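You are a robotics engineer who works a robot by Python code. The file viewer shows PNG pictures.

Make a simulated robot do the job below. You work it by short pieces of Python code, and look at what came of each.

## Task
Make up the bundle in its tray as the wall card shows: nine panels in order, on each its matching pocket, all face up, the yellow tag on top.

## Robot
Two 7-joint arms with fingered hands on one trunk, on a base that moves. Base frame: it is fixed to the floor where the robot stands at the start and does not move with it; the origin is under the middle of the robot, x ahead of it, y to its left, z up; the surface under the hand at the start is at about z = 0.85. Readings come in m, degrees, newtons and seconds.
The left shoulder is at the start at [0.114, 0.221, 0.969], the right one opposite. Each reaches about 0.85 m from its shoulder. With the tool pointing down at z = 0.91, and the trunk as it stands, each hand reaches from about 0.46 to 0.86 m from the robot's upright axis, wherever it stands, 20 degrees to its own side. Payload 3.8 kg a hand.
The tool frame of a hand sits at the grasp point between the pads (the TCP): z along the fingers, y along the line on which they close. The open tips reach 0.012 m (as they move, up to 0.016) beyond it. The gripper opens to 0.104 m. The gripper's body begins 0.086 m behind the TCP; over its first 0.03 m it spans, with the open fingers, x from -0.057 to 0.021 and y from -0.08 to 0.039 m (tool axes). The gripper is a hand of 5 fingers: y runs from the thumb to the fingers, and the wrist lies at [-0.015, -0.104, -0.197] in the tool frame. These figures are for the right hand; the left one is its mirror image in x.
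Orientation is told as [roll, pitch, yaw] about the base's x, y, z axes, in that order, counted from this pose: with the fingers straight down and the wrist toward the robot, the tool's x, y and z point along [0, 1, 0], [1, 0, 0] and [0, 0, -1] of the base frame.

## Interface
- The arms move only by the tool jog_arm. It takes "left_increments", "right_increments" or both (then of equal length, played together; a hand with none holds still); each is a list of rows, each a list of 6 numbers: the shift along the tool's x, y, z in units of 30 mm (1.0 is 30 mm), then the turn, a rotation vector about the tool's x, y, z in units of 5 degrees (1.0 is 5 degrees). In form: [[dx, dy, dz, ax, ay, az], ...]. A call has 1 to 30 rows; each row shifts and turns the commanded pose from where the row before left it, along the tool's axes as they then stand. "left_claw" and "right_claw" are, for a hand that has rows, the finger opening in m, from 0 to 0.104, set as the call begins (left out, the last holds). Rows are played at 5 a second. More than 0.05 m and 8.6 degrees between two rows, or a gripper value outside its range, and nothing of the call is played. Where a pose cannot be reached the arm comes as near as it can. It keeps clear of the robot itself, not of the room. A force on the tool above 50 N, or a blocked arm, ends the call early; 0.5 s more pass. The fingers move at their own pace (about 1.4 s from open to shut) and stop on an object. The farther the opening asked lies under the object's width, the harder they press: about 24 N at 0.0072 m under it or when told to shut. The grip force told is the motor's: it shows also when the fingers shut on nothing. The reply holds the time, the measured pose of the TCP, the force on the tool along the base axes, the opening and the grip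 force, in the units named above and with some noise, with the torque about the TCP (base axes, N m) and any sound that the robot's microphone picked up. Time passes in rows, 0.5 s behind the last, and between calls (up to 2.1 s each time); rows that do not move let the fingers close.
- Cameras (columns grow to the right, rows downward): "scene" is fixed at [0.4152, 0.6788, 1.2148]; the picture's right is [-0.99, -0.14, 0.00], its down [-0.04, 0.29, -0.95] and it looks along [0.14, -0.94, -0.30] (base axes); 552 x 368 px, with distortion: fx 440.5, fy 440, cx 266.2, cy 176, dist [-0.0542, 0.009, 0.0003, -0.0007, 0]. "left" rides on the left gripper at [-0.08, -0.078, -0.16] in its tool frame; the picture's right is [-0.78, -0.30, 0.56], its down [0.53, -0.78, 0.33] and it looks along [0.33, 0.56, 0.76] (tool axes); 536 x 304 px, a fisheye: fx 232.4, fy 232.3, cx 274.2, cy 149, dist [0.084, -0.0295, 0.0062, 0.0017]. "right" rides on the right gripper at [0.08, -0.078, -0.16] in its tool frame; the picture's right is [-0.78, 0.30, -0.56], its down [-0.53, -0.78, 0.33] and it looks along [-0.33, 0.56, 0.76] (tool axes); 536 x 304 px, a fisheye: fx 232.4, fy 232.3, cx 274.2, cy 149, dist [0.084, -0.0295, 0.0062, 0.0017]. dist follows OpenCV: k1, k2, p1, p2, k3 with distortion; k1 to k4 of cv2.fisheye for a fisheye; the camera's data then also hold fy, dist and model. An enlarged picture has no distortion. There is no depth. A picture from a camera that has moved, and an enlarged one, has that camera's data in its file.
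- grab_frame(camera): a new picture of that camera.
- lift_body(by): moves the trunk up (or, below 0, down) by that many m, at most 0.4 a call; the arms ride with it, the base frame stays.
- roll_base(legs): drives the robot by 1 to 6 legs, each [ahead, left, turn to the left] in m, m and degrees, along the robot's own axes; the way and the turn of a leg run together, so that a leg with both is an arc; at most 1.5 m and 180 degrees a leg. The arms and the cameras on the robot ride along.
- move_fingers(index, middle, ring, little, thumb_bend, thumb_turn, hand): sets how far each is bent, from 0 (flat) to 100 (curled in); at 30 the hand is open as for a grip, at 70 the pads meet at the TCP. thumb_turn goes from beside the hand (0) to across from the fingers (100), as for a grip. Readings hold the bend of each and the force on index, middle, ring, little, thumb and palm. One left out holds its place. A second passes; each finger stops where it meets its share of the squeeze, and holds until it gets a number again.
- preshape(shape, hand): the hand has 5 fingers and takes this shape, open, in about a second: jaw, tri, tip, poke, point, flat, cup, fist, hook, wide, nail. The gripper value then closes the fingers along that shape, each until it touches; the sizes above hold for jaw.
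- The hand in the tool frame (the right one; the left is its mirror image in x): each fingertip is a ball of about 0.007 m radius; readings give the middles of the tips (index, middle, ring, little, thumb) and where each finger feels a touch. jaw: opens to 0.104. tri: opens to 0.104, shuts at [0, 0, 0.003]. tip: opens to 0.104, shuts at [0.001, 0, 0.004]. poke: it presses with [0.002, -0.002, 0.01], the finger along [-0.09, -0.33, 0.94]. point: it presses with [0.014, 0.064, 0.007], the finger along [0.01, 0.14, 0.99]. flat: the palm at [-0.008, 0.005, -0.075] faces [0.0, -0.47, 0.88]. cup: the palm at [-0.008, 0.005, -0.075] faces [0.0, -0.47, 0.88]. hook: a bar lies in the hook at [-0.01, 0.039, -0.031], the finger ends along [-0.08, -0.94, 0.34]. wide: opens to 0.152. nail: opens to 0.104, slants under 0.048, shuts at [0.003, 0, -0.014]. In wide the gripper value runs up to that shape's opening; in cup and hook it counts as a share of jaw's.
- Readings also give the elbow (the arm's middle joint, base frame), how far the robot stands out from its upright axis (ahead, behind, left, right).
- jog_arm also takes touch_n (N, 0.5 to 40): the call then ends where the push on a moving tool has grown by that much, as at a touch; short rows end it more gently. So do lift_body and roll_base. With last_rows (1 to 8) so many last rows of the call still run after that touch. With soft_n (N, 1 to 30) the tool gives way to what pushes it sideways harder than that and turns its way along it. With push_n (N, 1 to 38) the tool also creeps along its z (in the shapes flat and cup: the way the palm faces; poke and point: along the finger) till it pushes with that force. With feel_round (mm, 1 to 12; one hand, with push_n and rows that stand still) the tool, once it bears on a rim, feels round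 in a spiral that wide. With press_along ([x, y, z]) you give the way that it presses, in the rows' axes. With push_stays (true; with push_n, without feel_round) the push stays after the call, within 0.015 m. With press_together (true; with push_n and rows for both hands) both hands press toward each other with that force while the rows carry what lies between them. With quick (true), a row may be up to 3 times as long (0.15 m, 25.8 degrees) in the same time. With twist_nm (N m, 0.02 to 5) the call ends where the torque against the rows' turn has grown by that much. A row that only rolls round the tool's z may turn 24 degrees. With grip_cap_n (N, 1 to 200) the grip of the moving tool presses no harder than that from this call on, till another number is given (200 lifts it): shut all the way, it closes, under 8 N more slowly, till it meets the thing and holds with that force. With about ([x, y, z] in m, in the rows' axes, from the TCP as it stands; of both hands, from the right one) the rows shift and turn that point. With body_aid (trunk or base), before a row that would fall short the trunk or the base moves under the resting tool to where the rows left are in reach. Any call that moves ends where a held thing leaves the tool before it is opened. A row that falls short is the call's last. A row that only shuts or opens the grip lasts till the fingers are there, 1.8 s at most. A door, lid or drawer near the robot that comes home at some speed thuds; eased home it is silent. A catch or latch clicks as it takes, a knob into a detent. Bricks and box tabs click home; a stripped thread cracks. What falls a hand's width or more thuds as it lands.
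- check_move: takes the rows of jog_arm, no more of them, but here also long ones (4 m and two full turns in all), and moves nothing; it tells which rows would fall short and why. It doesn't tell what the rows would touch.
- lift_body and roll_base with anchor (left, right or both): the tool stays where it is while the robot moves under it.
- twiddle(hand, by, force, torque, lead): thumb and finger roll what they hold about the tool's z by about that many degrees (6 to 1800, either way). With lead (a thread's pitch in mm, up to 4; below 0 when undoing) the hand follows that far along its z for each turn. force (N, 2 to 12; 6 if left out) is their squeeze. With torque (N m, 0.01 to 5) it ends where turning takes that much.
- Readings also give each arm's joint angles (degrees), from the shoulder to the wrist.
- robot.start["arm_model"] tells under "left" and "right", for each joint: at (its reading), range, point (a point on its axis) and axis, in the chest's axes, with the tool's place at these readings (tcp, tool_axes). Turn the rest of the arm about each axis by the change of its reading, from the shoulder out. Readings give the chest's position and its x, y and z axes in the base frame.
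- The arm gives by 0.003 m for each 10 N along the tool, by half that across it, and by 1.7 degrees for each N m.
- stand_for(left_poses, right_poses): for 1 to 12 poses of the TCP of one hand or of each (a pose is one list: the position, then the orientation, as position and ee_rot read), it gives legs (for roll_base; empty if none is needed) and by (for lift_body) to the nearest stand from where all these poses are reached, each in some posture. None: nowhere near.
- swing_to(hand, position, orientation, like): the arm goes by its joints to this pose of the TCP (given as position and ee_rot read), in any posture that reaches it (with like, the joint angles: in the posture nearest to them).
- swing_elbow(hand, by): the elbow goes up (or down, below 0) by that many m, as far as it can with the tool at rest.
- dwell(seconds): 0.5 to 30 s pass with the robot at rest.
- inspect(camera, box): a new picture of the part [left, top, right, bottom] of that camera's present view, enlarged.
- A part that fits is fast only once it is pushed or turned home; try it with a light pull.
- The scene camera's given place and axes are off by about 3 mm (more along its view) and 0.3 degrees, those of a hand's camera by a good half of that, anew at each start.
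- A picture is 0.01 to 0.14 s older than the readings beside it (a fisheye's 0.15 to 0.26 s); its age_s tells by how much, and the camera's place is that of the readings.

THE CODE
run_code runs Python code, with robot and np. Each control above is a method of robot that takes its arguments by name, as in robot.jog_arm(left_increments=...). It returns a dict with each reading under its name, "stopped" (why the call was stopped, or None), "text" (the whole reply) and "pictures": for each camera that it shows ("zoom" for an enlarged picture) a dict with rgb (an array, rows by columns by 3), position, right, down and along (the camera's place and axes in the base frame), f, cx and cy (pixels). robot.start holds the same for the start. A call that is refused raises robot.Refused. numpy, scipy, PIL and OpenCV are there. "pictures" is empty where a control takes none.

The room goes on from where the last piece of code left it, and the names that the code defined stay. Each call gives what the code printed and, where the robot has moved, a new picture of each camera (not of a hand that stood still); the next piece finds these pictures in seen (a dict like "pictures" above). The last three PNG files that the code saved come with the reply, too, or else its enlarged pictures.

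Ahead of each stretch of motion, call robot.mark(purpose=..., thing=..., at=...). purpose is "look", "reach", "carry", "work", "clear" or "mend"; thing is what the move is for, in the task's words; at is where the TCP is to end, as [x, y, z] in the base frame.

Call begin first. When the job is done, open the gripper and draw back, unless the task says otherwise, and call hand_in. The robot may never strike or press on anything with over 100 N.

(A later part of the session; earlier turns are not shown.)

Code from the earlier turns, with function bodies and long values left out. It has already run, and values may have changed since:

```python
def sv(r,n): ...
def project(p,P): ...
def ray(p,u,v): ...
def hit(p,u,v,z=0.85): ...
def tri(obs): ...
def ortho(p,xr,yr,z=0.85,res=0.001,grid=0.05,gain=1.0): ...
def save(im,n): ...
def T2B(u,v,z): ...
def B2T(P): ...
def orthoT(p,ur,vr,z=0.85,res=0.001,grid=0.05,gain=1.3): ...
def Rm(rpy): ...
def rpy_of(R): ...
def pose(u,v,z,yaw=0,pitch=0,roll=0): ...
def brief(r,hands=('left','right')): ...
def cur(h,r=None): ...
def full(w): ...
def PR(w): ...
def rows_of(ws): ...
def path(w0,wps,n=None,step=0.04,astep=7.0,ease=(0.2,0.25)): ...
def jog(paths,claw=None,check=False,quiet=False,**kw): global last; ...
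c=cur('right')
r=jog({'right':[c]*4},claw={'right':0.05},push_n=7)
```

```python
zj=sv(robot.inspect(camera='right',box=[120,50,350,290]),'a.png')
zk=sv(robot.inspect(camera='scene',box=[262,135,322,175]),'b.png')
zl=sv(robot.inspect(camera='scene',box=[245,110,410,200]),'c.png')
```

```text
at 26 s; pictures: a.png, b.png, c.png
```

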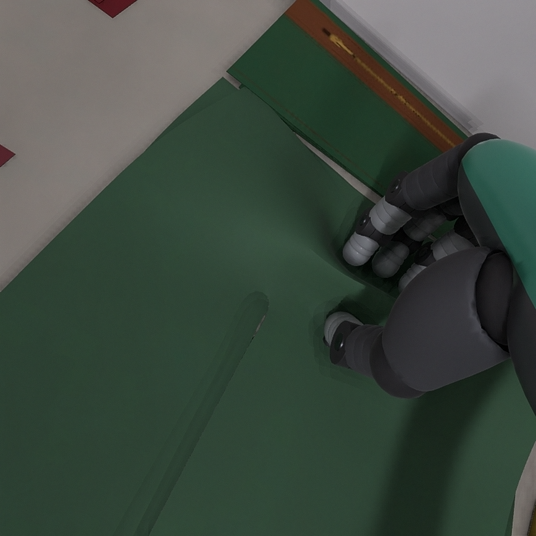

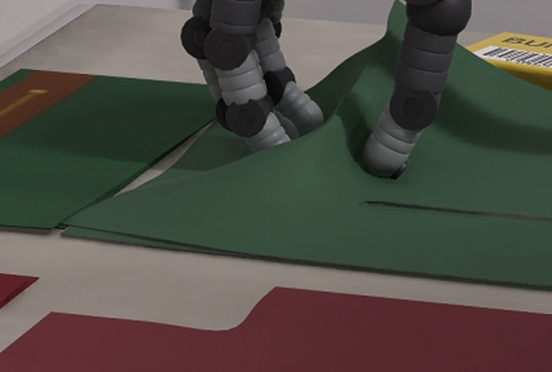

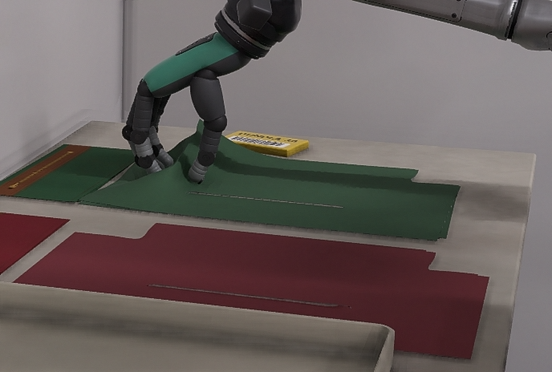

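```python
print(B2T(hit(zl,445,239,0.854)))
robot.mark(purpose='mend',thing='green panel',at=list(T2B(0.60,-0.604,0.863)))
c=cur('right'); c2=c.copy(); c2[0]-=0.021
r=jog({'right':path(c,[c2],n=6)+[c2]*2},claw={'right':0.07},push_n=4); print(r['right_fingertips'],r['right_wrist_torque'])
zl=sv(robot.inspect(camera='scene',box=[245,110,410,200]),'c.png')
```

```text
[ 0.35998631 -0.51035819  0.854     ]
rows 8 real 17s
t 28.3 stopped None
right uvz [ 0.5989 -0.6056  0.8627] rpy [0.2, -0.3, -0.1] F [1.5, -0.6, 4.3] w 0.0394 g 2.2 ff [0.0, 0.0, 0.0, 0.1, 0.1, 0.0] elb [ 0.17 -0.6   1.02] q [6.0, 50.2, 7.4, 96.0, 50.6, -63.2, 0.2]
  >> left_mean force: [-0.16, 0.23, -0.06]
  >> right_mean force: [0.64, -0.08, 4.87]
  >> right joints allow a turn about the tool's z of: [170.0, -100.0]
[[0.0062, 0.0268, 0.0046], [-0.0112, 0.0298, 0.0042], [-0.0272, 0.0248, 0.0002], [-0.0434, 0.0269, -0.0117], [0.0001, -0.0225, 0.0025]] [-0.03, 0.04, 0.02]
at 28 s; pictures: scene, right, c.png
```

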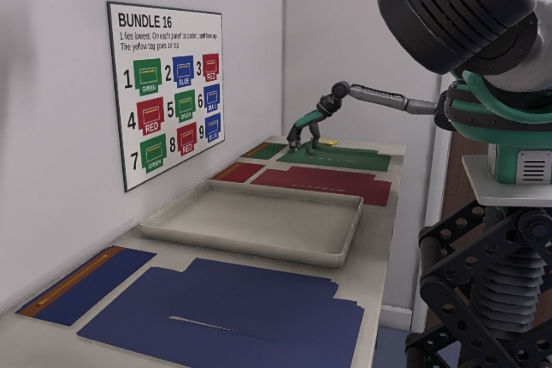

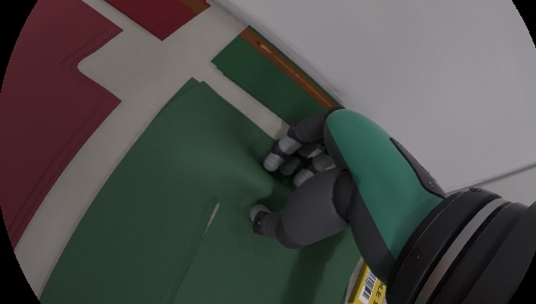

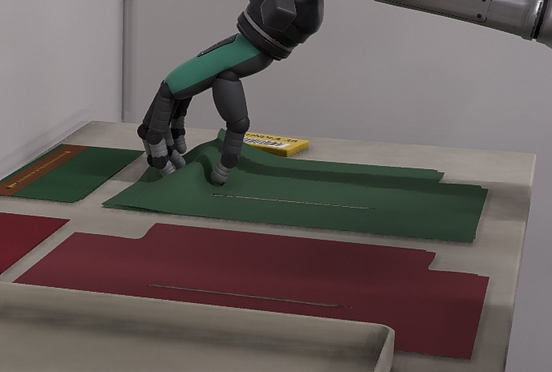

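```python
c=cur('right'); c2=c.copy(); c2[2]=0.868; c2[0]=0.603
r=jog({'right':path(c,[c2],n=3)+[c2]*3},claw={'right':0.07}); print(r['right_fingertips'],r['right_wrist_torque'])
zl=sv(robot.inspect(camera='scene',box=[245,110,410,200]),'c.png')
zj=sv(robot.inspect(camera='right',box=[120,50,350,290]),'a.png')
```

```text
rows 6 real 16s
t 30.4 stopped None
right uvz [ 0.6022 -0.6065  0.8661] rpy [0.3, 0.0, 0.0] F [-0.2, -0.8, -0.1] w 0.0662 g 0.0 ff [0.0, 0.1, 0.0, 0.0, 0.1, 0.0] elb [ 0.17 -0.6   1.02] q [7.1, 50.4, 6.9, 95.6, 50.9, -63.9, 0.2]
  >> left_mean force: [0.0, -0.03, -0.25]
  >> right_mean force: [0.0, 0.15, -0.24]
  >> right joints allow a turn about the tool's z of: [170.0, -100.0]
[[0.0064, 0.0419, 0.0039], [-0.0103, 0.0417, 0.0038], [-0.0268, 0.0422, -0.0002], [-0.0425, 0.0442, -0.0129], [0.0001, -0.0418, 0.0024]] [-0.01, 0.0, 0.0]
at 30 s; pictures: scene, right, c.png, a.png
```

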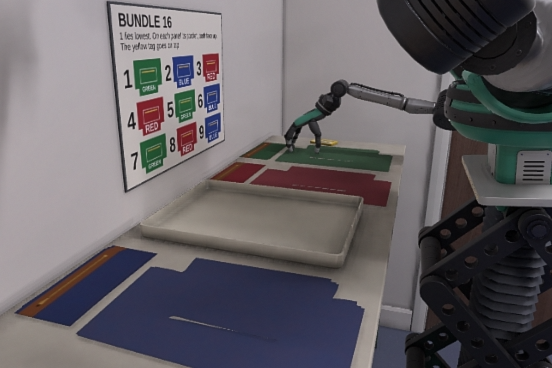

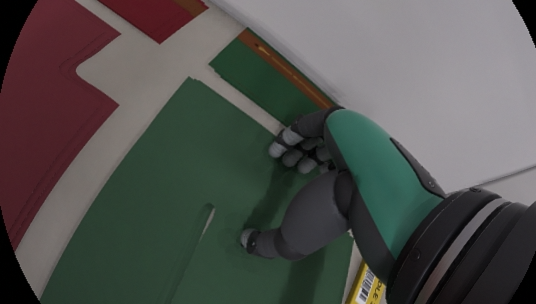

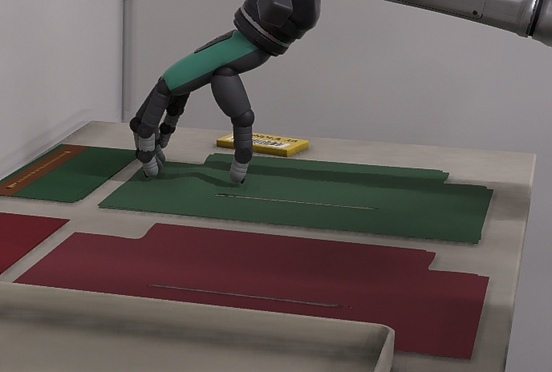

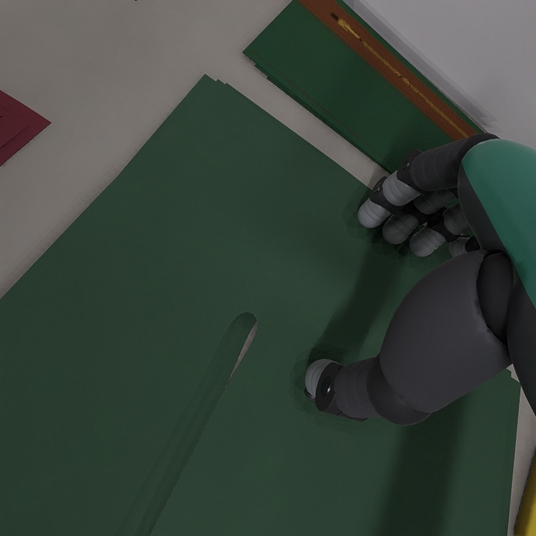

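```python
zj=sv(robot.inspect(camera='right',box=[120,50,350,290]),'a.png')
save(orthoT(zj,(0.50,0.80),(-0.74,-0.45),z=0.853,res=0.0003,gain=1.8,grid=0.02),'b.png')
zl=sv(robot.inspect(camera='scene',box=[335,140,415,185]),'c.png')
```

```text
at 30 s; pictures: a.png, b.png, c.png
```

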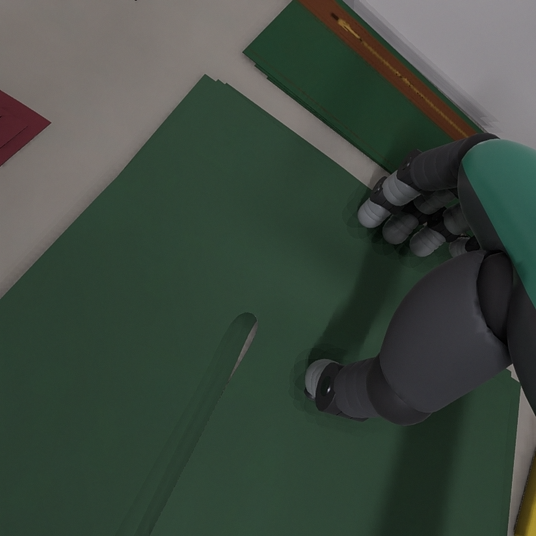

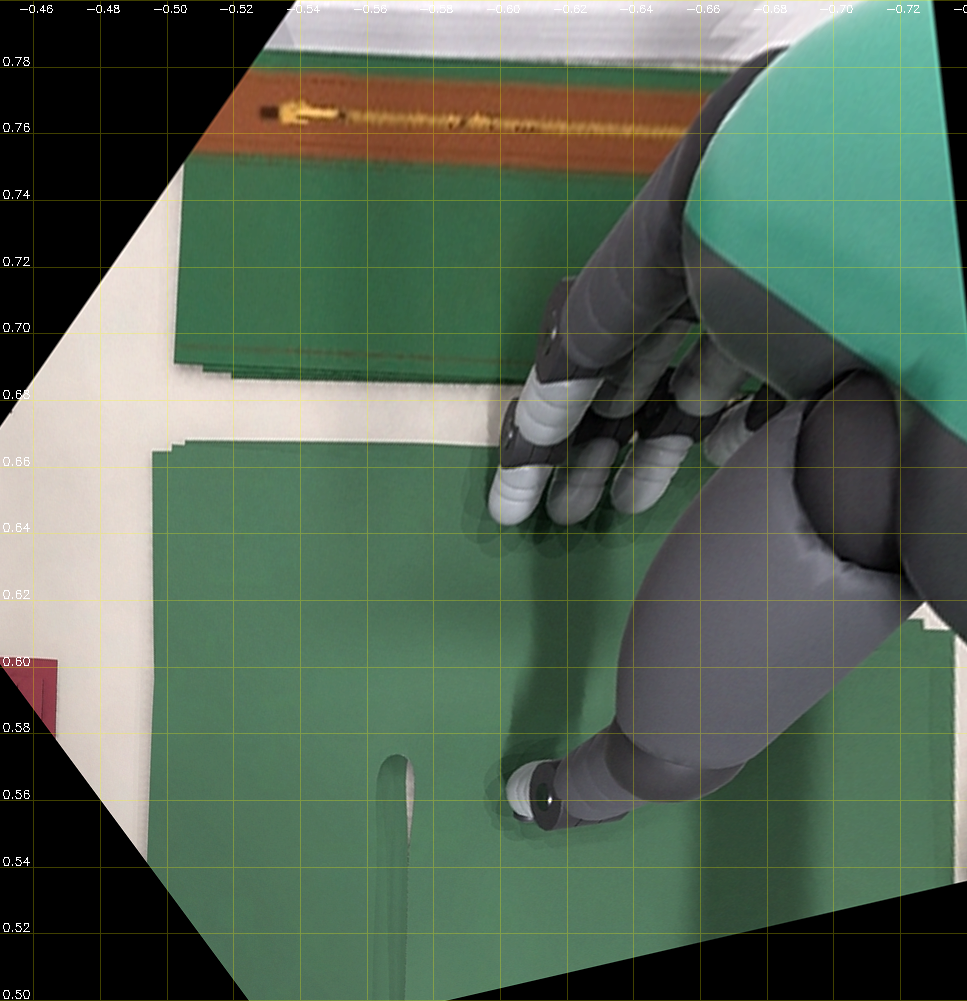

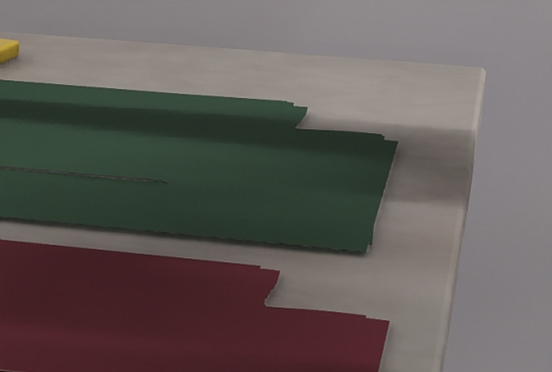

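```python
robot.mark(purpose='work',thing='green panel',at=list(T2B(0.607,-0.606,0.864)))
c=cur('right'); c2=full((0.607,-0.606,0.8655,0,-0.1,0.2))
r=jog({'right':[c,c2]+[c2]*5},push_n=2); print(r['right_fingertips'],r['right_wrist_torque'])
zk=sv(robot.inspect(camera='scene',box=[262,135,322,175]),'b.png')
```

```text
rows 6 real 6s
t 32.0 stopped None
right uvz [ 0.6077 -0.6054  0.8638] rpy [0.2, -0.2, 0.0] F [-0.7, -0.1, 3.6] w 0.07 g 0.0 ff [0.0, 0.0, 0.0, 0.1, 0.0, 0.0] elb [ 0.17 -0.6   1.02] q [8.6, 49.9, 5.7, 94.3, 50.4, -63.5, -0.1]
  >> left_mean force: [-0.13, 0.1, -0.27]
  >> right_mean force: [-0.22, -0.33, 1.26]
  >> right joints allow a turn about the tool's z of: [170.0, -100.0]
[[0.0064, 0.0419, 0.0039], [-0.0103, 0.0417, 0.0038], [-0.0268, 0.0422, -0.0002], [-0.0425, 0.0442, -0.0129], [0.0003, -0.043, 0.0033]] [-0.03, 0.0, 0.01]
at 32 s; pictures: scene, right, b.png
```

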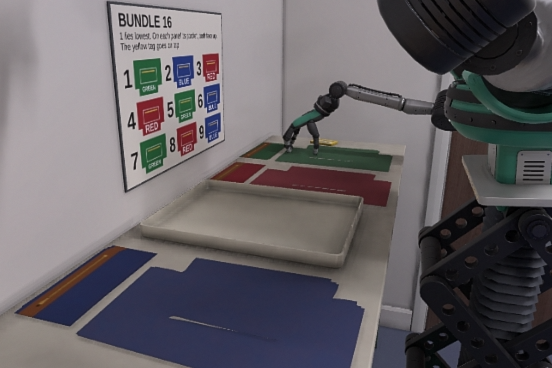

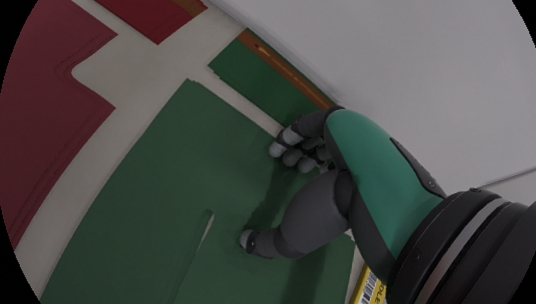

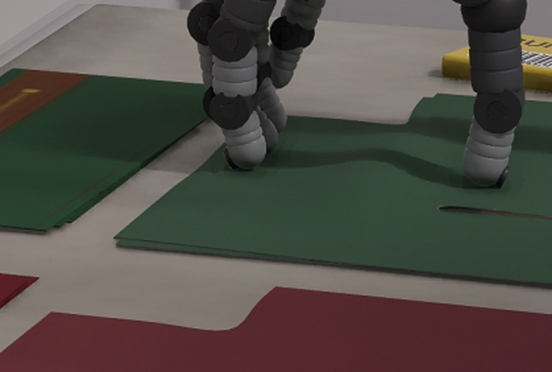

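```python
c=cur('right')
r=jog({'right':[c]*4},push_n=1.5); print(r['right_wrist_torque'])
r=jog({'right':[c]*4},claw={'right':0.052},push_n=1.5,grip_cap_n=8); print(r['right_fingertips'],r['right_wrist_torque'])
zk=sv(robot.inspect(camera='scene',box=[262,135,322,175]),'b.png')
zl=sv(robot.inspect(camera='scene',box=[335,140,415,185]),'c.png')
```

```text
rows 3 real 4s
t 33.1 stopped None
right uvz [ 0.6076 -0.6053  0.8643] rpy [0.2, -0.2, 0.0] F [-0.3, 0.5, 2.0] w 0.0709 g 0.1 ff [0.0, 0.0, 0.0, 0.1, 0.1, 0.0] elb [ 0.17 -0.6   1.02] q [8.6, 50.0, 5.7, 94.4, 50.4, -63.6, 0.0]
  >> left_mean force: [0.0, 0.19, -0.06]
  >> right_mean force: [-0.59, -0.39, 2.37]
  >> right joints allow a turn about the tool's z of: [170.0, -100.0]
[-0.02, -0.06, 0.0]
rows 3 real 6s
t 34.5 stopped None
right uvz [ 0.6076 -0.6054  0.8637] rpy [0.3, -0.1, 0.1] F [0.9, -0.6, 1.4] w 0.0434 g 0.2 ff [0.0, 0.0, 0.1, 0.0, 0.0, 0.1] elb [ 0.17 -0.6   1.02] q [8.6, 50.0, 5.6, 94.3, 50.4, -63.6, 0.0]
  >> left_mean force: [0.09, -0.06, -0.04]
  >> right_mean force: [0.25, -0.2, 1.0]
  >> right joints allow a turn about the tool's z of: [170.0, -100.0]
[[0.0065, 0.0258, 0.0037], [-0.0116, 0.0312, 0.0025], [-0.027, 0.0269, 0.0004], [-0.0437, 0.029, -0.0122], [0.0, -0.0254, 0.0015]] [-0.03, -0.03, 0.02]
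at 35 s; pictures: scene, right, b.png, c.png
```

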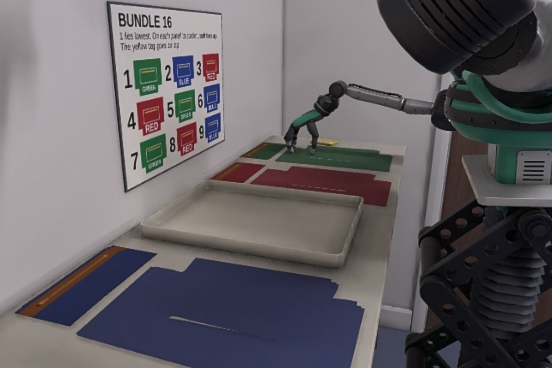

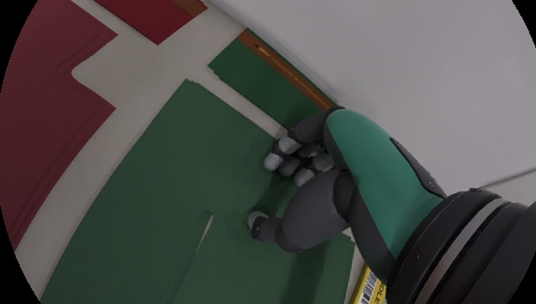

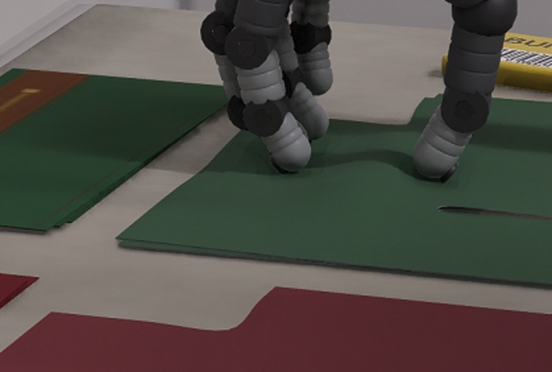

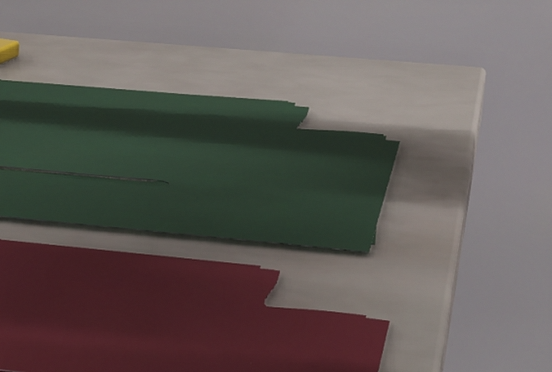

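```python
robot.mark(purpose='mend',thing='green panel',at=list(T2B(0.607,-0.606,0.864)))
c=cur('right'); c2=full((0.607,-0.606,0.867,0,-0.2,0.2))
r=jog({'right':[c,c2,c2,c2,c2]},claw={'right':0.075},grip_cap_n=200); print(r['right_fingertips'])
c=cur('right')
r=jog({'right':[c]*9},push_n=3.5); print(r['right_fingertips'],r['right_wrist_torque'])
zk=sv(robot.inspect(camera='scene',box=[262,135,322,175]),'b.png')
```

```text
rows 4 real 3s
t 35.7 stopped None
right uvz [ 0.6059 -0.6059  0.8657] rpy [0.3, -0.1, 0.1] F [0.3, 0.2, 0.3] w 0.0766 g 0.0 ff [0.0, 0.1, 0.1, 0.0, 0.0, 0.0] elb [ 0.18 -0.6   1.02] q [8.5, 50.2, 5.9, 94.5, 50.7, -63.9, -0.1]
  >> left_mean force: [0.0, 0.03, -0.27]
  >> right_mean force: [0.21, 0.03, 0.03]
  >> right joints allow a turn about the tool's z of: [170.0, -100.0]
[[0.0058, 0.044, 0.0042], [-0.0106, 0.0457, 0.0036], [-0.0268, 0.0446, 0.0011], [-0.0428, 0.046, -0.0141], [0.0, -0.0457, 0.0034]]
rows 8 real 6s
t 37.8 stopped None
right uvz [ 0.607  -0.6062  0.863 ] rpy [0.2, -0.4, -0.1] F [-0.6, -0.1, 4.2] w 0.0748 g 0.0 ff [0.0, 0.0, 0.0, 0.1, 0.0, 0.0] elb [ 0.18 -0.6   1.02] q [8.4, 49.9, 5.8, 94.3, 50.3, -63.3, -0.1]
  >> left_mean force: [-0.05, -0.23, 0.1]
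  >> right_mean force: [0.1, -0.42, 2.66]
  >> right joints allow a turn about the tool's z of: [170.0, -100.0]
[[0.0058, 0.044, 0.0042], [-0.0106, 0.0457, 0.0036], [-0.0268, 0.0446, 0.0011], [-0.0428, 0.046, -0.0141], [0.0002, -0.0454, 0.003]] [-0.05, -0.12, -0.01]
at 38 s; pictures: scene, right, b.png
```

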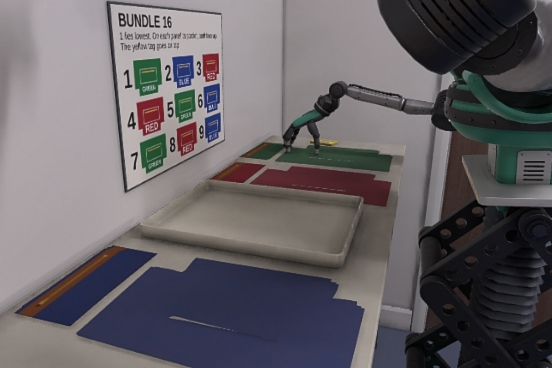

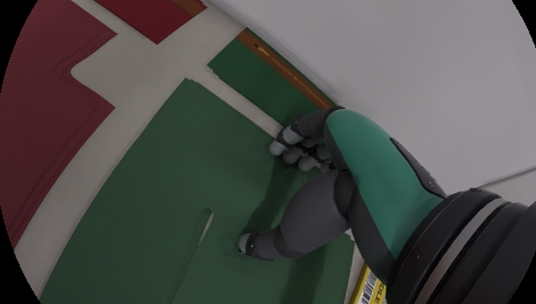

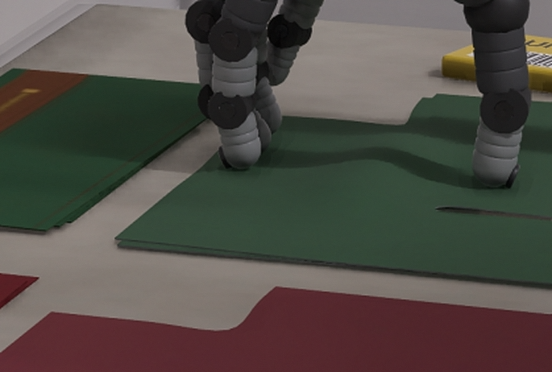

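```python
robot.mark(purpose='work',thing='green panel',at=list(T2B(0.607,-0.606,0.863)))
c=cur('right'); c2=c.copy(); c2[4]-=0.25
r=jog({'right':[c,c2,c2]},claw={'right':0.0},push_n=3.5,grip_cap_n=7); print(r['right_fingertips'],r['right_wrist_torque'])
zk=sv(robot.inspect(camera='scene',box=[262,135,322,175]),'b.png')
zl=sv(robot.inspect(camera='scene',box=[335,140,415,185]),'c.png')
```

```text
rows 2 real 5s
t 38.7 stopped None
right uvz [ 0.6066 -0.6059  0.8633] rpy [0.1, -0.5, -0.1] F [0.4, -0.3, 2.9] w 0.0582 g 0.1 ff [0.1, 0.0, 0.0, 0.1, 0.0, 0.0] elb [ 0.17 -0.6   1.02] q [8.1, 49.9, 6.0, 94.7, 50.3, -63.2, 0.0]
  >> right joints allow a turn about the tool's z of: [170.0, -100.0]
[[0.0064, 0.0325, 0.0038], [-0.0108, 0.036, 0.005], [-0.0272, 0.0354, 0.001], [-0.0428, 0.0325, -0.012], [0.0002, -0.0392, 0.0039]] [-0.04, 0.02, 0.01]
at 39 s; pictures: scene, right, b.png, c.png
```

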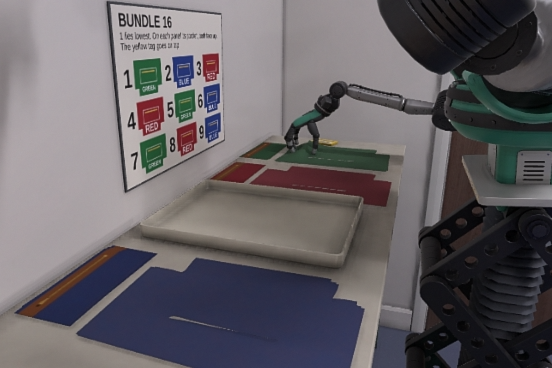

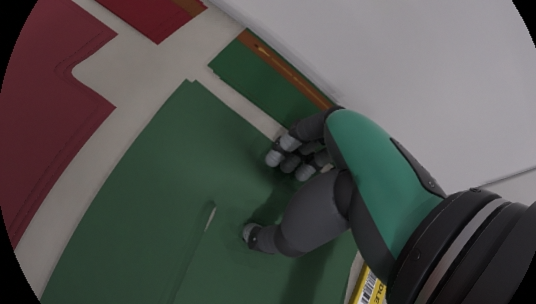

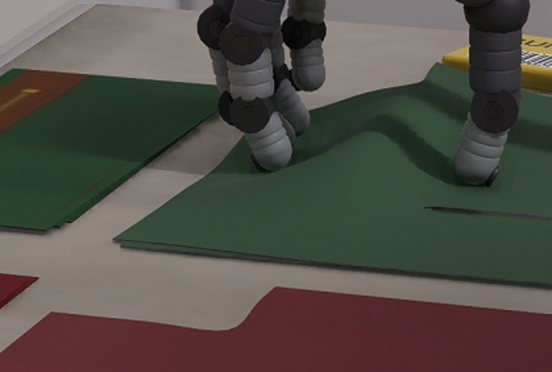

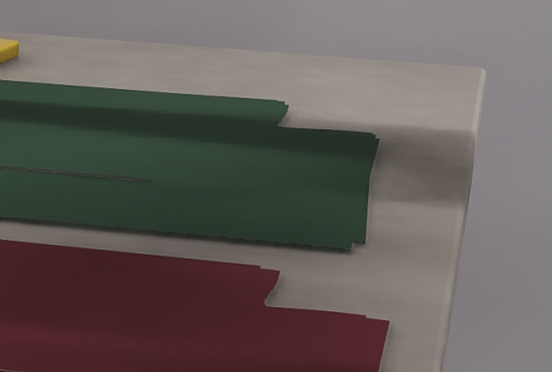

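```python
zk=sv(robot.inspect(camera='scene',box=[262,135,322,175]),'b.png')
zl=sv(robot.inspect(camera='scene',box=[335,140,415,185]),'c.png')
zj=sv(robot.inspect(camera='right',box=[120,50,350,290]),'a.png')
```

```text
at 42 s; pictures: b.png, c.png, a.png
```

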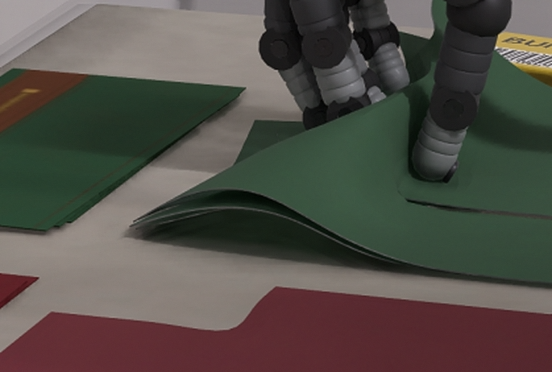

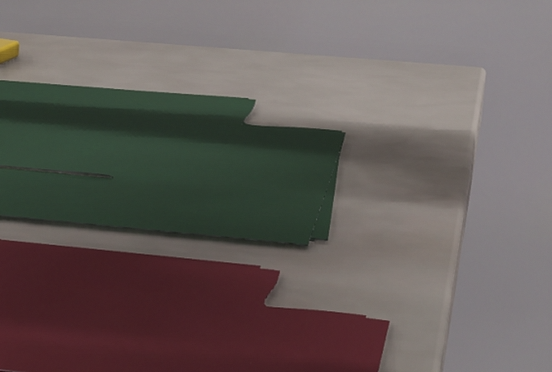

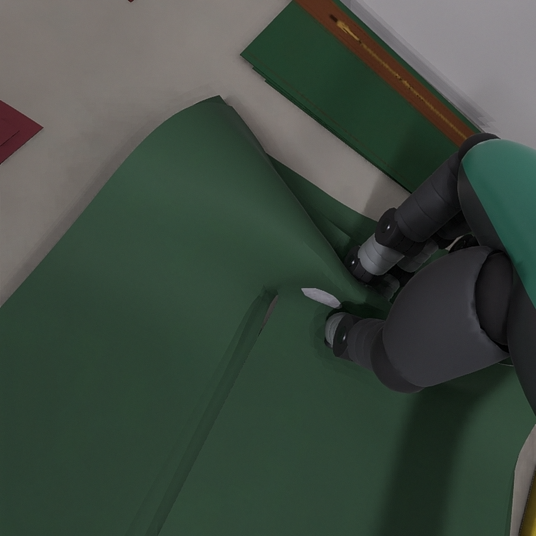

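```python
r=robot.dwell(seconds=0.5); last=r; brief(r,['right']); print(r['right_fingertips'],r['right_wrist_torque'],r['right_bend'])
zj=sv(robot.inspect(camera='right',box=[220,140,310,230]),'a.png')
zk=sv(robot.inspect(camera='scene',box=[275,120,335,160]),'b.png')
zl=sv(robot.inspect(camera='scene',box=[350,145,410,185]),'c.png')
```

```text
t 42.1 stopped None
right uvz [ 0.6054 -0.6062  0.866 ] rpy [0.1, -0.4, -0.1] F [0.3, -0.6, 4.5] w 0.0001 g 6.8 ff [0.0, 0.1, 0.0, 0.1, 0.0, 0.0] elb [ 0.17 -0.6   1.02] q [8.2, 50.0, 6.0, 94.7, 50.3, -63.4, 0.1]
  >> left_mean force: [-0.23, -0.21, -0.32]
  >> right_mean force: [-0.7, -0.14, 4.38]
[[0.0057, -0.0012, 0.0033], [-0.0104, 0.002, 0.0038], [-0.0279, 0.0001, 0.0017], [-0.0428, 0.0031, -0.0119], [-0.0016, -0.019, 0.0036]] [0.0, 0.08, -0.01] [71.0, 71.0, 72.0, 72.0, 63.0, 100.0]
at 42 s; pictures: scene, right, a.png, b.png, c.png
```

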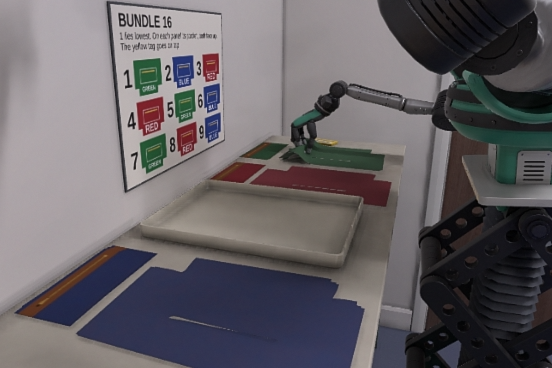

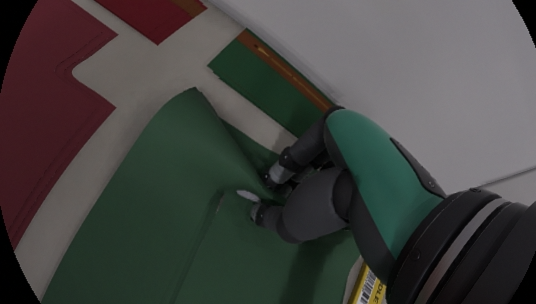

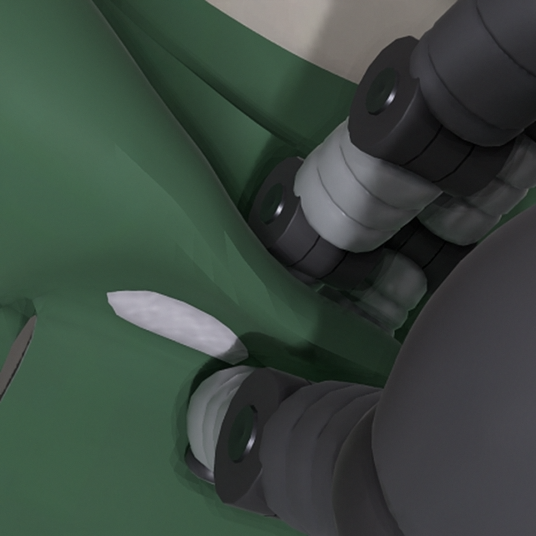

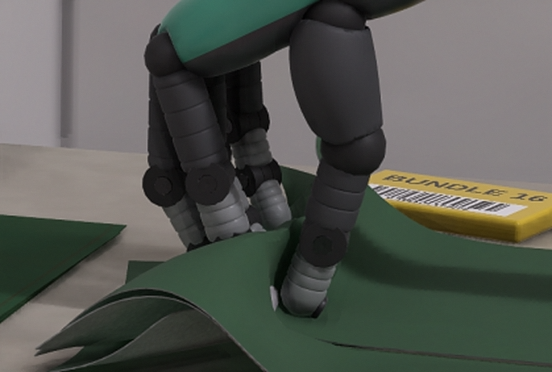

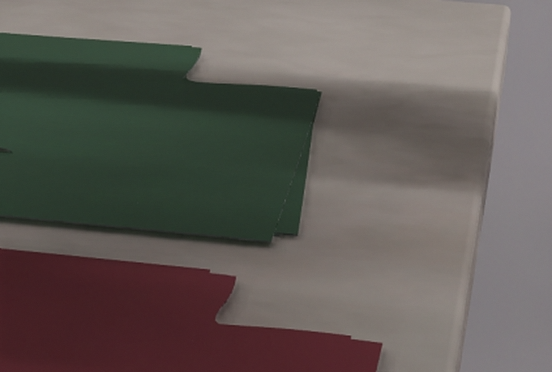

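```python
robot.mark(purpose='mend',thing='green panel',at=list(T2B(0.582,-0.606,0.872)))
c=cur('right'); c2=c.copy(); c2[0]-=0.024; c2[2]+=0.001
r=jog({'right':path(c,[c2],n=5)})
c=cur('right'); c2=c.copy(); c2[2]=0.873
r=jog({'right':path(c,[c2],n=3)+[c2]*4},claw={'right':0.07},grip_cap_n=200); print(r['right_fingertips'])
zl=sv(robot.inspect(camera='scene',box=[245,110,410,200]),'c.png')
```

```text
rows 5 real 11s
t 43.4 stopped None
right uvz [ 0.5829 -0.6057  0.8643] rpy [0.1, -0.6, 0.1] F [0.7, 0.3, 3.7] w 0.0001 g 6.8 ff [0.0, 0.0, 0.1, 0.0, 0.0, 0.1] elb [ 0.15 -0.6   1.02] q [0.7, 50.5, 11.3, 99.7, 51.1, -63.0, 0.8]
  >> right joints allow a turn about the tool's z of: [200.0, -130.0]
rows 7 real 8s
t 44.9 stopped None
right uvz [ 0.5824 -0.6079  0.8698] rpy [0.2, -0.3, 0.0] F [0.1, 0.0, -0.8] w 0.071 g 0.0 ff [0.0, 0.0, 0.0, 0.0, 0.0, 0.1] elb [ 0.15 -0.6   1.02] q [0.6, 51.0, 12.0, 100.2, 51.7, -63.9, 0.9]
  >> left_mean force: [0.23, -0.02, 0.09]
  >> right_mean force: [-0.14, -0.05, 0.16]
  >> right joints allow a turn about the tool's z of: [100.0, -160.0]
[[0.0063, 0.0423, 0.0034], [-0.0106, 0.0415, 0.004], [-0.0285, 0.0429, -0.0006], [-0.0422, 0.0443, -0.0128], [-0.0004, -0.0432, 0.003]]
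at 45 s; pictures: scene, right, c.png
```

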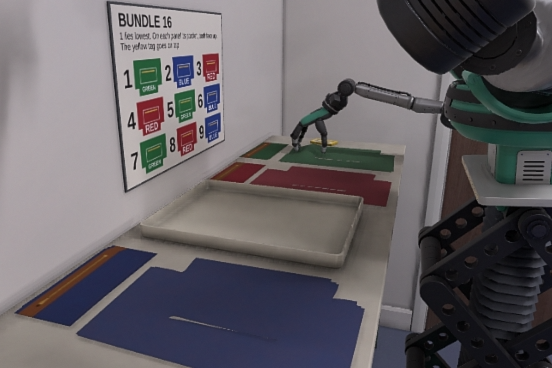

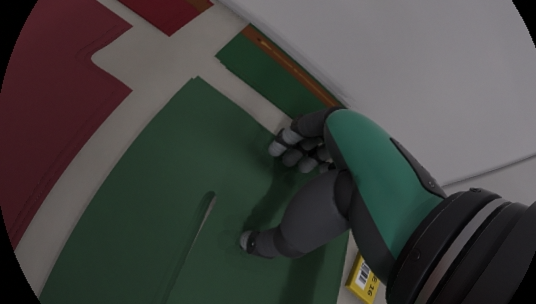

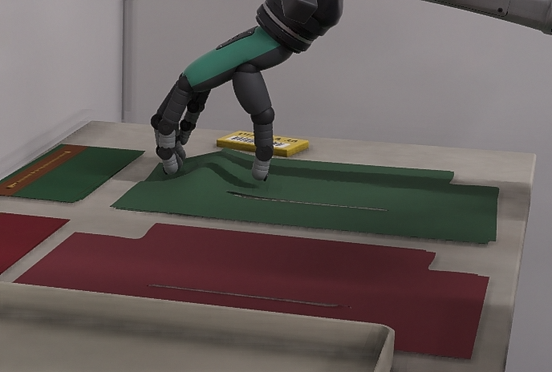

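```python
zj=sv(robot.inspect(camera='right',box=[120,50,350,290]),'a.png')
save(orthoT(zj,(0.48,0.78),(-0.76,-0.45),z=0.853,res=0.0003,gain=1.8,grid=0.02),'a.png')
zk=sv(robot.inspect(camera='scene',box=[270,130,345,180]),'b.png')
zl=sv(robot.inspect(camera='scene',box=[350,145,410,185]),'c.png')
```

```text
at 45 s; pictures: a.png, b.png, c.png
```

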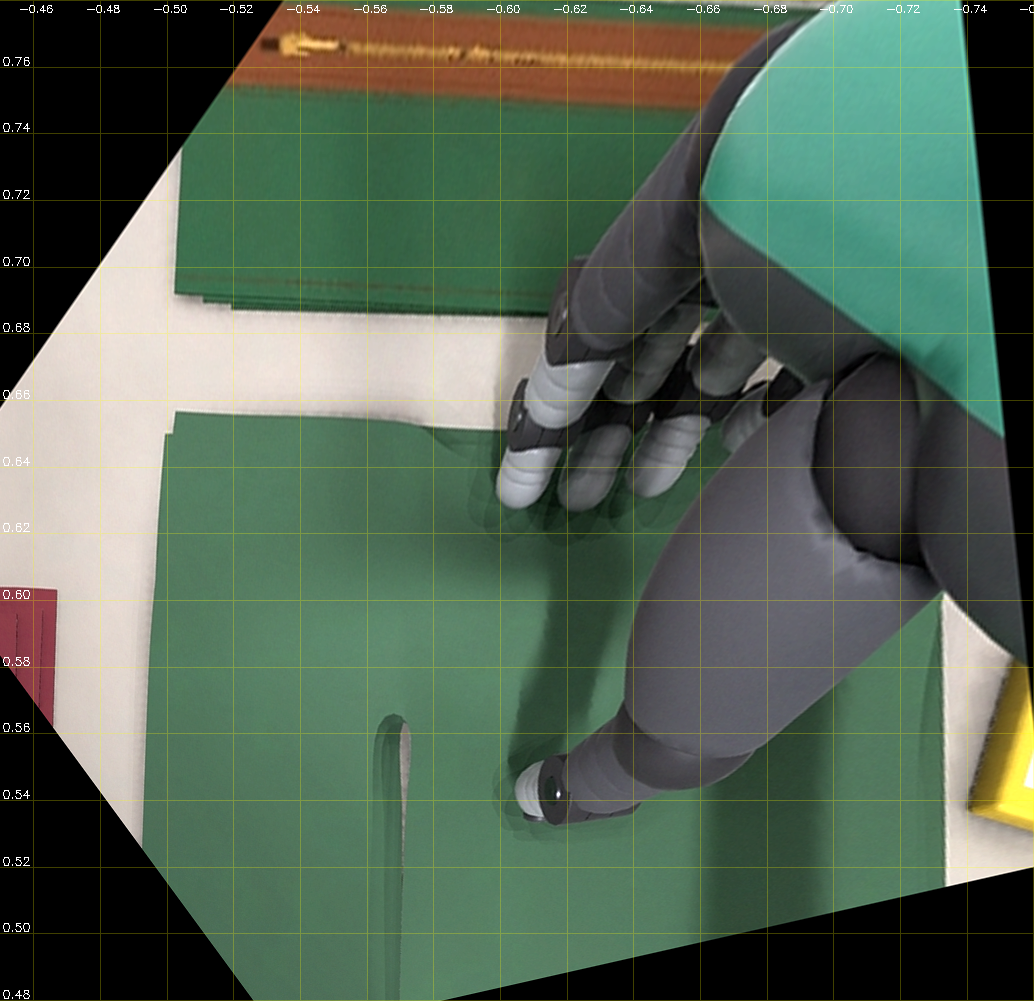

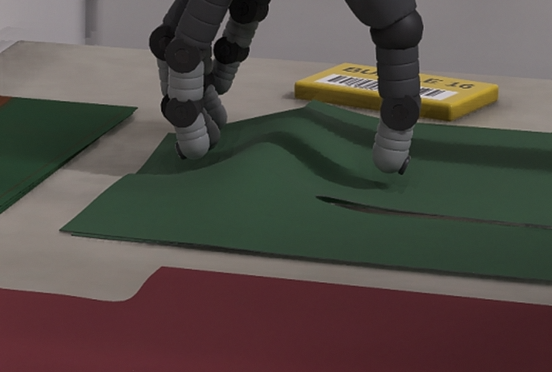

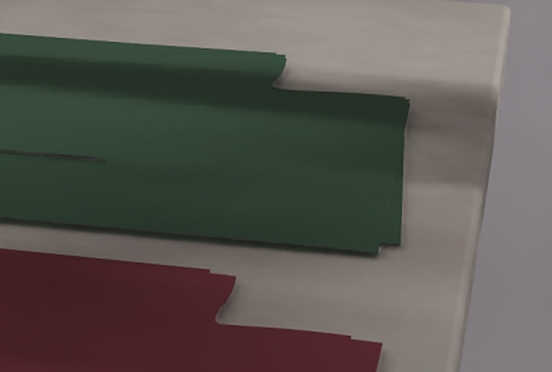

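```python
def tq(r,h):
    t=B2T(r[h+'_wrist_torque']); F=B2T(r[h+'_contact_force'])
    print('  tau(uvz)',t.round(3),'F(uvz)',F.round(2),'tips',[[round(x*1000,1) for x in p[1:]] for p in np.array(r[h+'_fingertips'])[[0,1,4]].tolist()])
robot.mark(purpose='reach',thing='green panel',at=list(T2B(0.598,-0.606,0.8645)))
c=cur('right'); c2=full((0.598,-0.606,0.868,0,-0.3,0.1))
r=jog({'right':path(c,[c2],n=3)+[c2]},claw={'right':0.048}); tq(r,'right')
c=cur('right')
r=jog({'right':[c]*9},push_n=1.5); tq(r,'right')
zk=sv(robot.inspect(camera='scene',box=[270,130,345,180]),'b.png')
```

```text
rows 4 real 7s
t 46.2 stopped None
right uvz [ 0.5973 -0.604   0.8693] rpy [0.2, -0.3, 0.0] F [0.9, -0.2, -0.2] w 0.0457 g 0.0 ff [0.0, 0.0, 0.1, 0.1, 0.0, 0.1] elb [ 0.17 -0.6   1.02] q [5.5, 50.7, 8.0, 97.3, 50.8, -63.9, 1.0]
  >> right joints allow a turn about the tool's z of: [180.0, -110.0]
  tau(uvz) [-0.031  0.005  0.03 ] F(uvz) [ 0.92 -0.04 -0.2 ] tips [[29.8, 4.0], [31.4, 4.1], [-29.9, 3.5]]
rows 8 real 11s
t 47.9 stopped None
right uvz [ 0.5988 -0.6043  0.8641] rpy [0.2, -0.3, 0.0] F [0.0, 0.5, -0.5] w 0.0478 g 0.1 ff [0.0, 0.1, 0.0, 0.0, 0.0, 0.1] elb [ 0.17 -0.6   1.02] q [5.5, 50.4, 7.7, 96.8, 50.6, -63.4, 0.8]
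  >> left_mean force: [0.26, 0.16, -0.06]
  >> right_mean force: [-0.08, -0.13, 0.06]
  >> right joints allow a turn about the tool's z of: [180.0, -110.0]
  tau(uvz) [ 0.003 -0.02   0.   ] F(uvz) [-0.09  0.49 -0.5 ] tips [[30.5, 4.2], [31.4, 4.1], [-31.6, 3.2]]
at 48 s; pictures: scene, right, b.png
```

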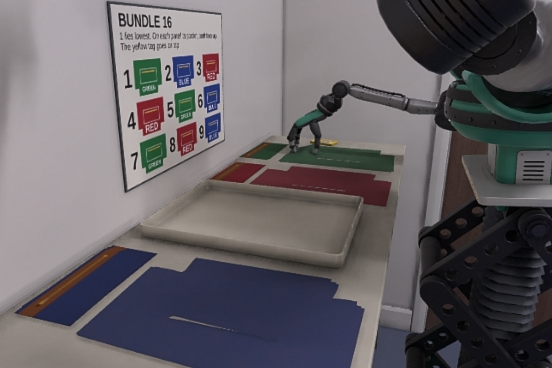

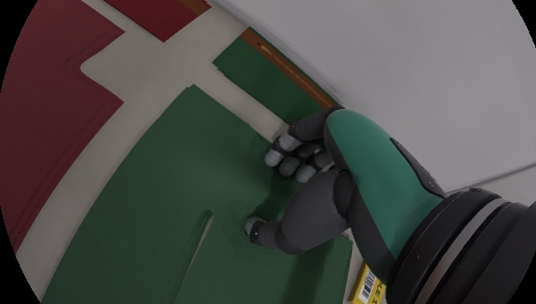

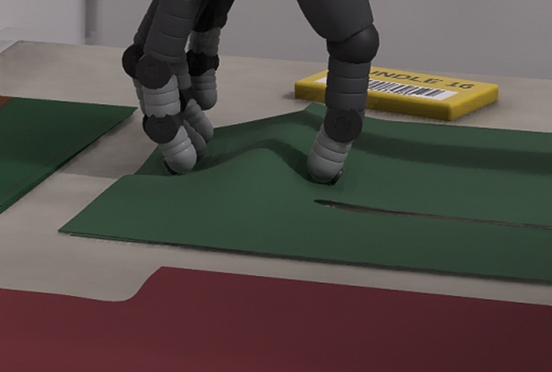

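```python
robot.mark(purpose='work',thing='green panel',at=list(T2B(0.598,-0.605,0.8635)))
c=cur('right')
ws=[c+np.array([0,0,-0.0006*min(i,3)/3,0,0,0]) for i in range(5)]
r=jog({'right':ws},claw={'right':0.0},grip_cap_n=5); tq(r,'right')
zk=sv(robot.inspect(camera='scene',box=[270,130,345,180]),'a.png')
c=cur('right')
r=jog({'right':[c]*5}); tq(r,'right')
zk=sv(robot.inspect(camera='scene',box=[270,130,345,180]),'b.png')
zl=sv(robot.inspect(camera='scene',box=[350,145,410,185]),'c.png')
```

```text
rows 4 real 11s
t 49.4 stopped None
right uvz [ 0.5969 -0.6029  0.865 ] rpy [0.1, -0.3, 0.0] F [0.2, 0.1, 3.0] w 0.0101 g 0.0 ff [0.0, 0.0, 0.1, 0.0, 0.0, 0.0] elb [ 0.16 -0.6   1.02] q [5.1, 50.4, 7.9, 97.2, 50.5, -63.4, 1.0]
  >> right joints allow a turn about the tool's z of: [180.0, -110.0]
  tau(uvz) [ 0.013 -0.018  0.   ] F(uvz) [0.18 0.13 3.  ] tips [[11.6, 3.8], [10.2, 5.0], [-17.9, 3.6]]
rows 4 real 10s
t 51.0 stopped None
right uvz [ 0.5969 -0.6035  0.8661] rpy [0.0, -0.6, 0.0] F [0.1, 0.5, 5.3] w 0.0 g 4.7 ff [0.0, 0.1, 0.1, 0.0, 0.1, 0.1] elb [ 0.17 -0.6   1.02] q [5.1, 50.4, 7.9, 97.3, 50.5, -63.4, 1.0]
  >> left_mean force: [-0.09, -0.01, 0.14]
  >> right_mean force: [0.19, 0.65, 4.03]
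  >> right joints allow a turn about the tool's z of: [180.0, -110.0]
  tau(uvz) [-0.016 -0.023  0.01 ] F(uvz) [0.01 0.51 5.3 ] tips [[2.6, 4.1], [2.4, 3.9], [-13.0, 3.4]]
at 51 s; pictures: scene, right, a.png, b.png, c.png
```

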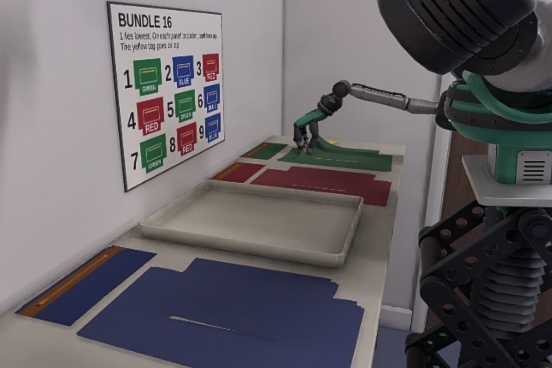

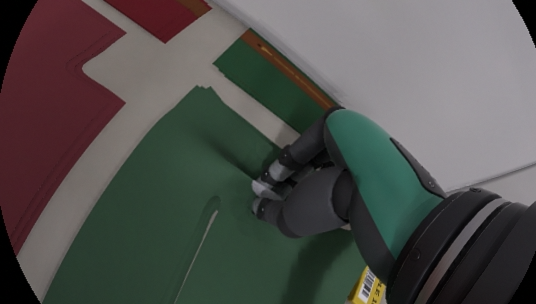

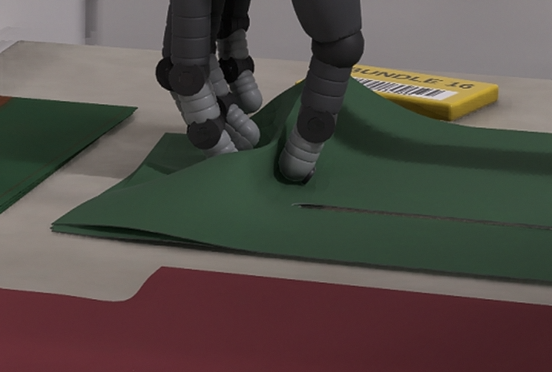

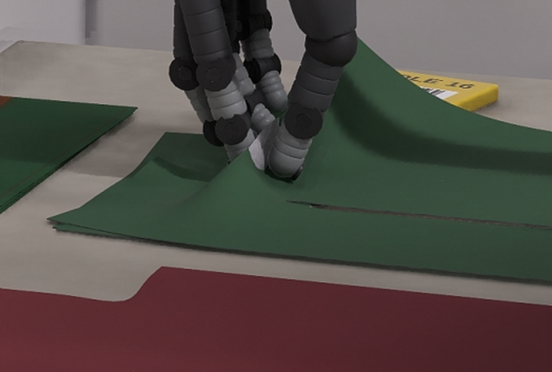

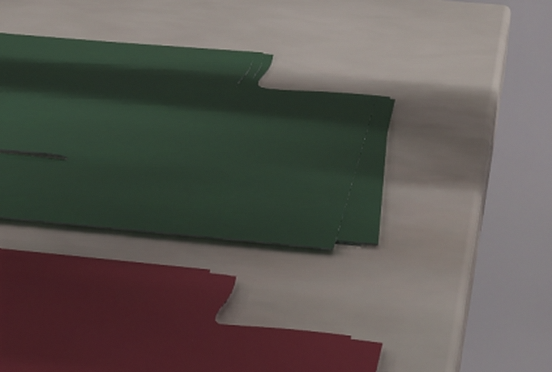

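```python
robot.mark(purpose='carry',thing='green panel',at=list(T2B(0.592,-0.604,0.905)))
c=cur('right')
r=jog({'right':path(c,[(0.592,-0.604,0.905,0,-0.3)],n=6)}); tq(r,'right')
zk=sv(robot.inspect(camera='scene',box=[262,115,352,175]),'b.png')
zl=sv(robot.inspect(camera='scene',box=[350,145,410,185]),'c.png')
zj=sv(robot.inspect(camera='right',box=[120,50,350,290]),'a.png')
```

```text
rows 6 real 11s
t 52.5 stopped None
right uvz [ 0.5927 -0.605   0.9043] rpy [0.1, 0.0, 0.0] F [0.0, -0.6, 0.0] w 0.0 g 4.9 ff [0.1, 0.1, 0.0, 0.0, 0.0, 0.1] elb [ 0.17 -0.61  1.03] q [5.8, 53.2, 10.4, 100.4, 52.7, -68.4, 2.7]
  >> right joints allow a turn about the tool's z of: [90.0, -120.0]
  tau(uvz) [ 0.035 -0.024  0.   ] F(uvz) [ 0.1  -0.59  0.  ] tips [[2.6, 4.1], [3.3, 5.5], [-11.0, 3.1]]
at 53 s; pictures: scene, right, b.png, c.png, a.png
```

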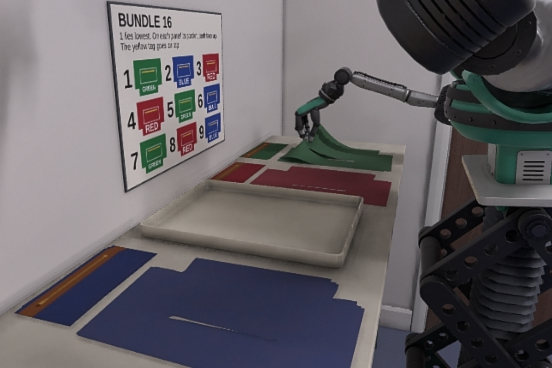

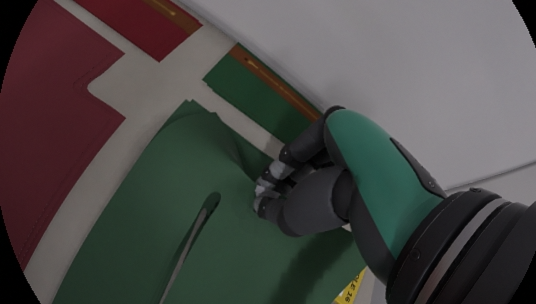

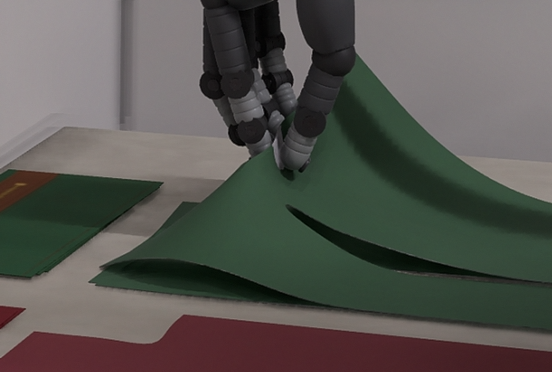

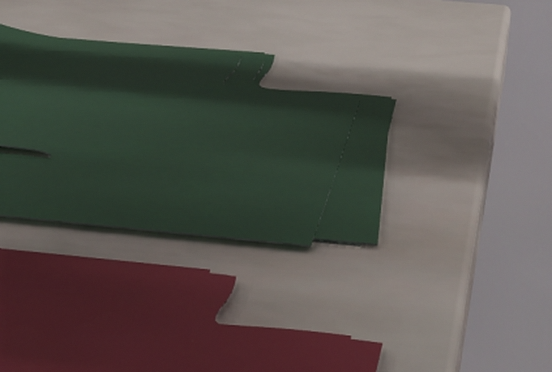

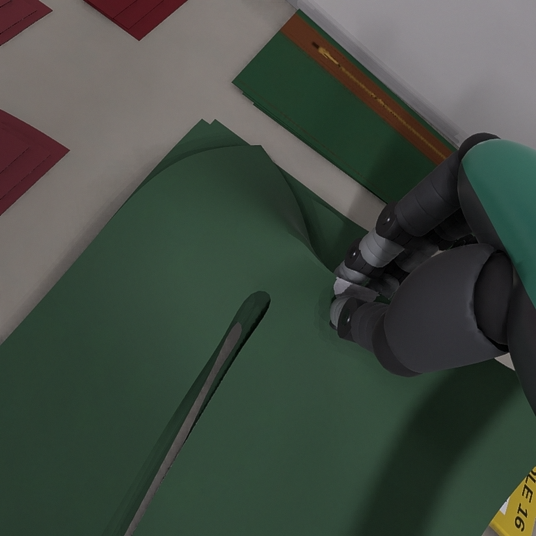

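```python
robot.mark(purpose='carry',thing='green panel',at=list(T2B(0.52,-0.57,1.17)))
c=cur('right')
p=path(c,[(0.555,-0.602,1.02,0),(0.52,-0.57,1.17,0)],step=0.03)
print(jog({'right':p},check=True))
r=jog({'right':p}); tq(r,'right')
zk=sv(robot.inspect(camera='scene',box=[240,10,440,190]),'b.png')
zm=sv(robot.inspect(camera='left',box=[380,0,536,150]),'c.png')
```

```text
every row is in reach
right fingertips at the last pose, as now bent (base frame): [[0.42, -0.644, 1.164], [0.417, -0.662, 1.163], [0.411, -0.677, 1.168], [0.409, -0.691, 1.18], [0.404, -0.647, 1.165]]
rows 12 real 15s
t 55.4 stopped None
right uvz [ 0.5193 -0.5681  1.1676] rpy [0.0, -0.1, -0.1] F [0.6, -0.2, 0.1] w 0.0 g 4.9 ff [0.0, 0.0, 0.0, 0.0, 0.0, 0.0] elb [ 0.18 -0.66  1.15] q [19.5, 75.8, 23.9, 114.7, 78.0, -96.2, 18.6]
  >> right joints allow a turn about the tool's z of: [160.0, -90.0]
  tau(uvz) [-0.008 -0.012 -0.01 ] F(uvz) [ 0.63 -0.09  0.1 ] tips [[2.6, 4.1], [3.3, 5.5], [-11.0, 3.1]]
at 56 s; pictures: scene, right, b.png, c.png
```

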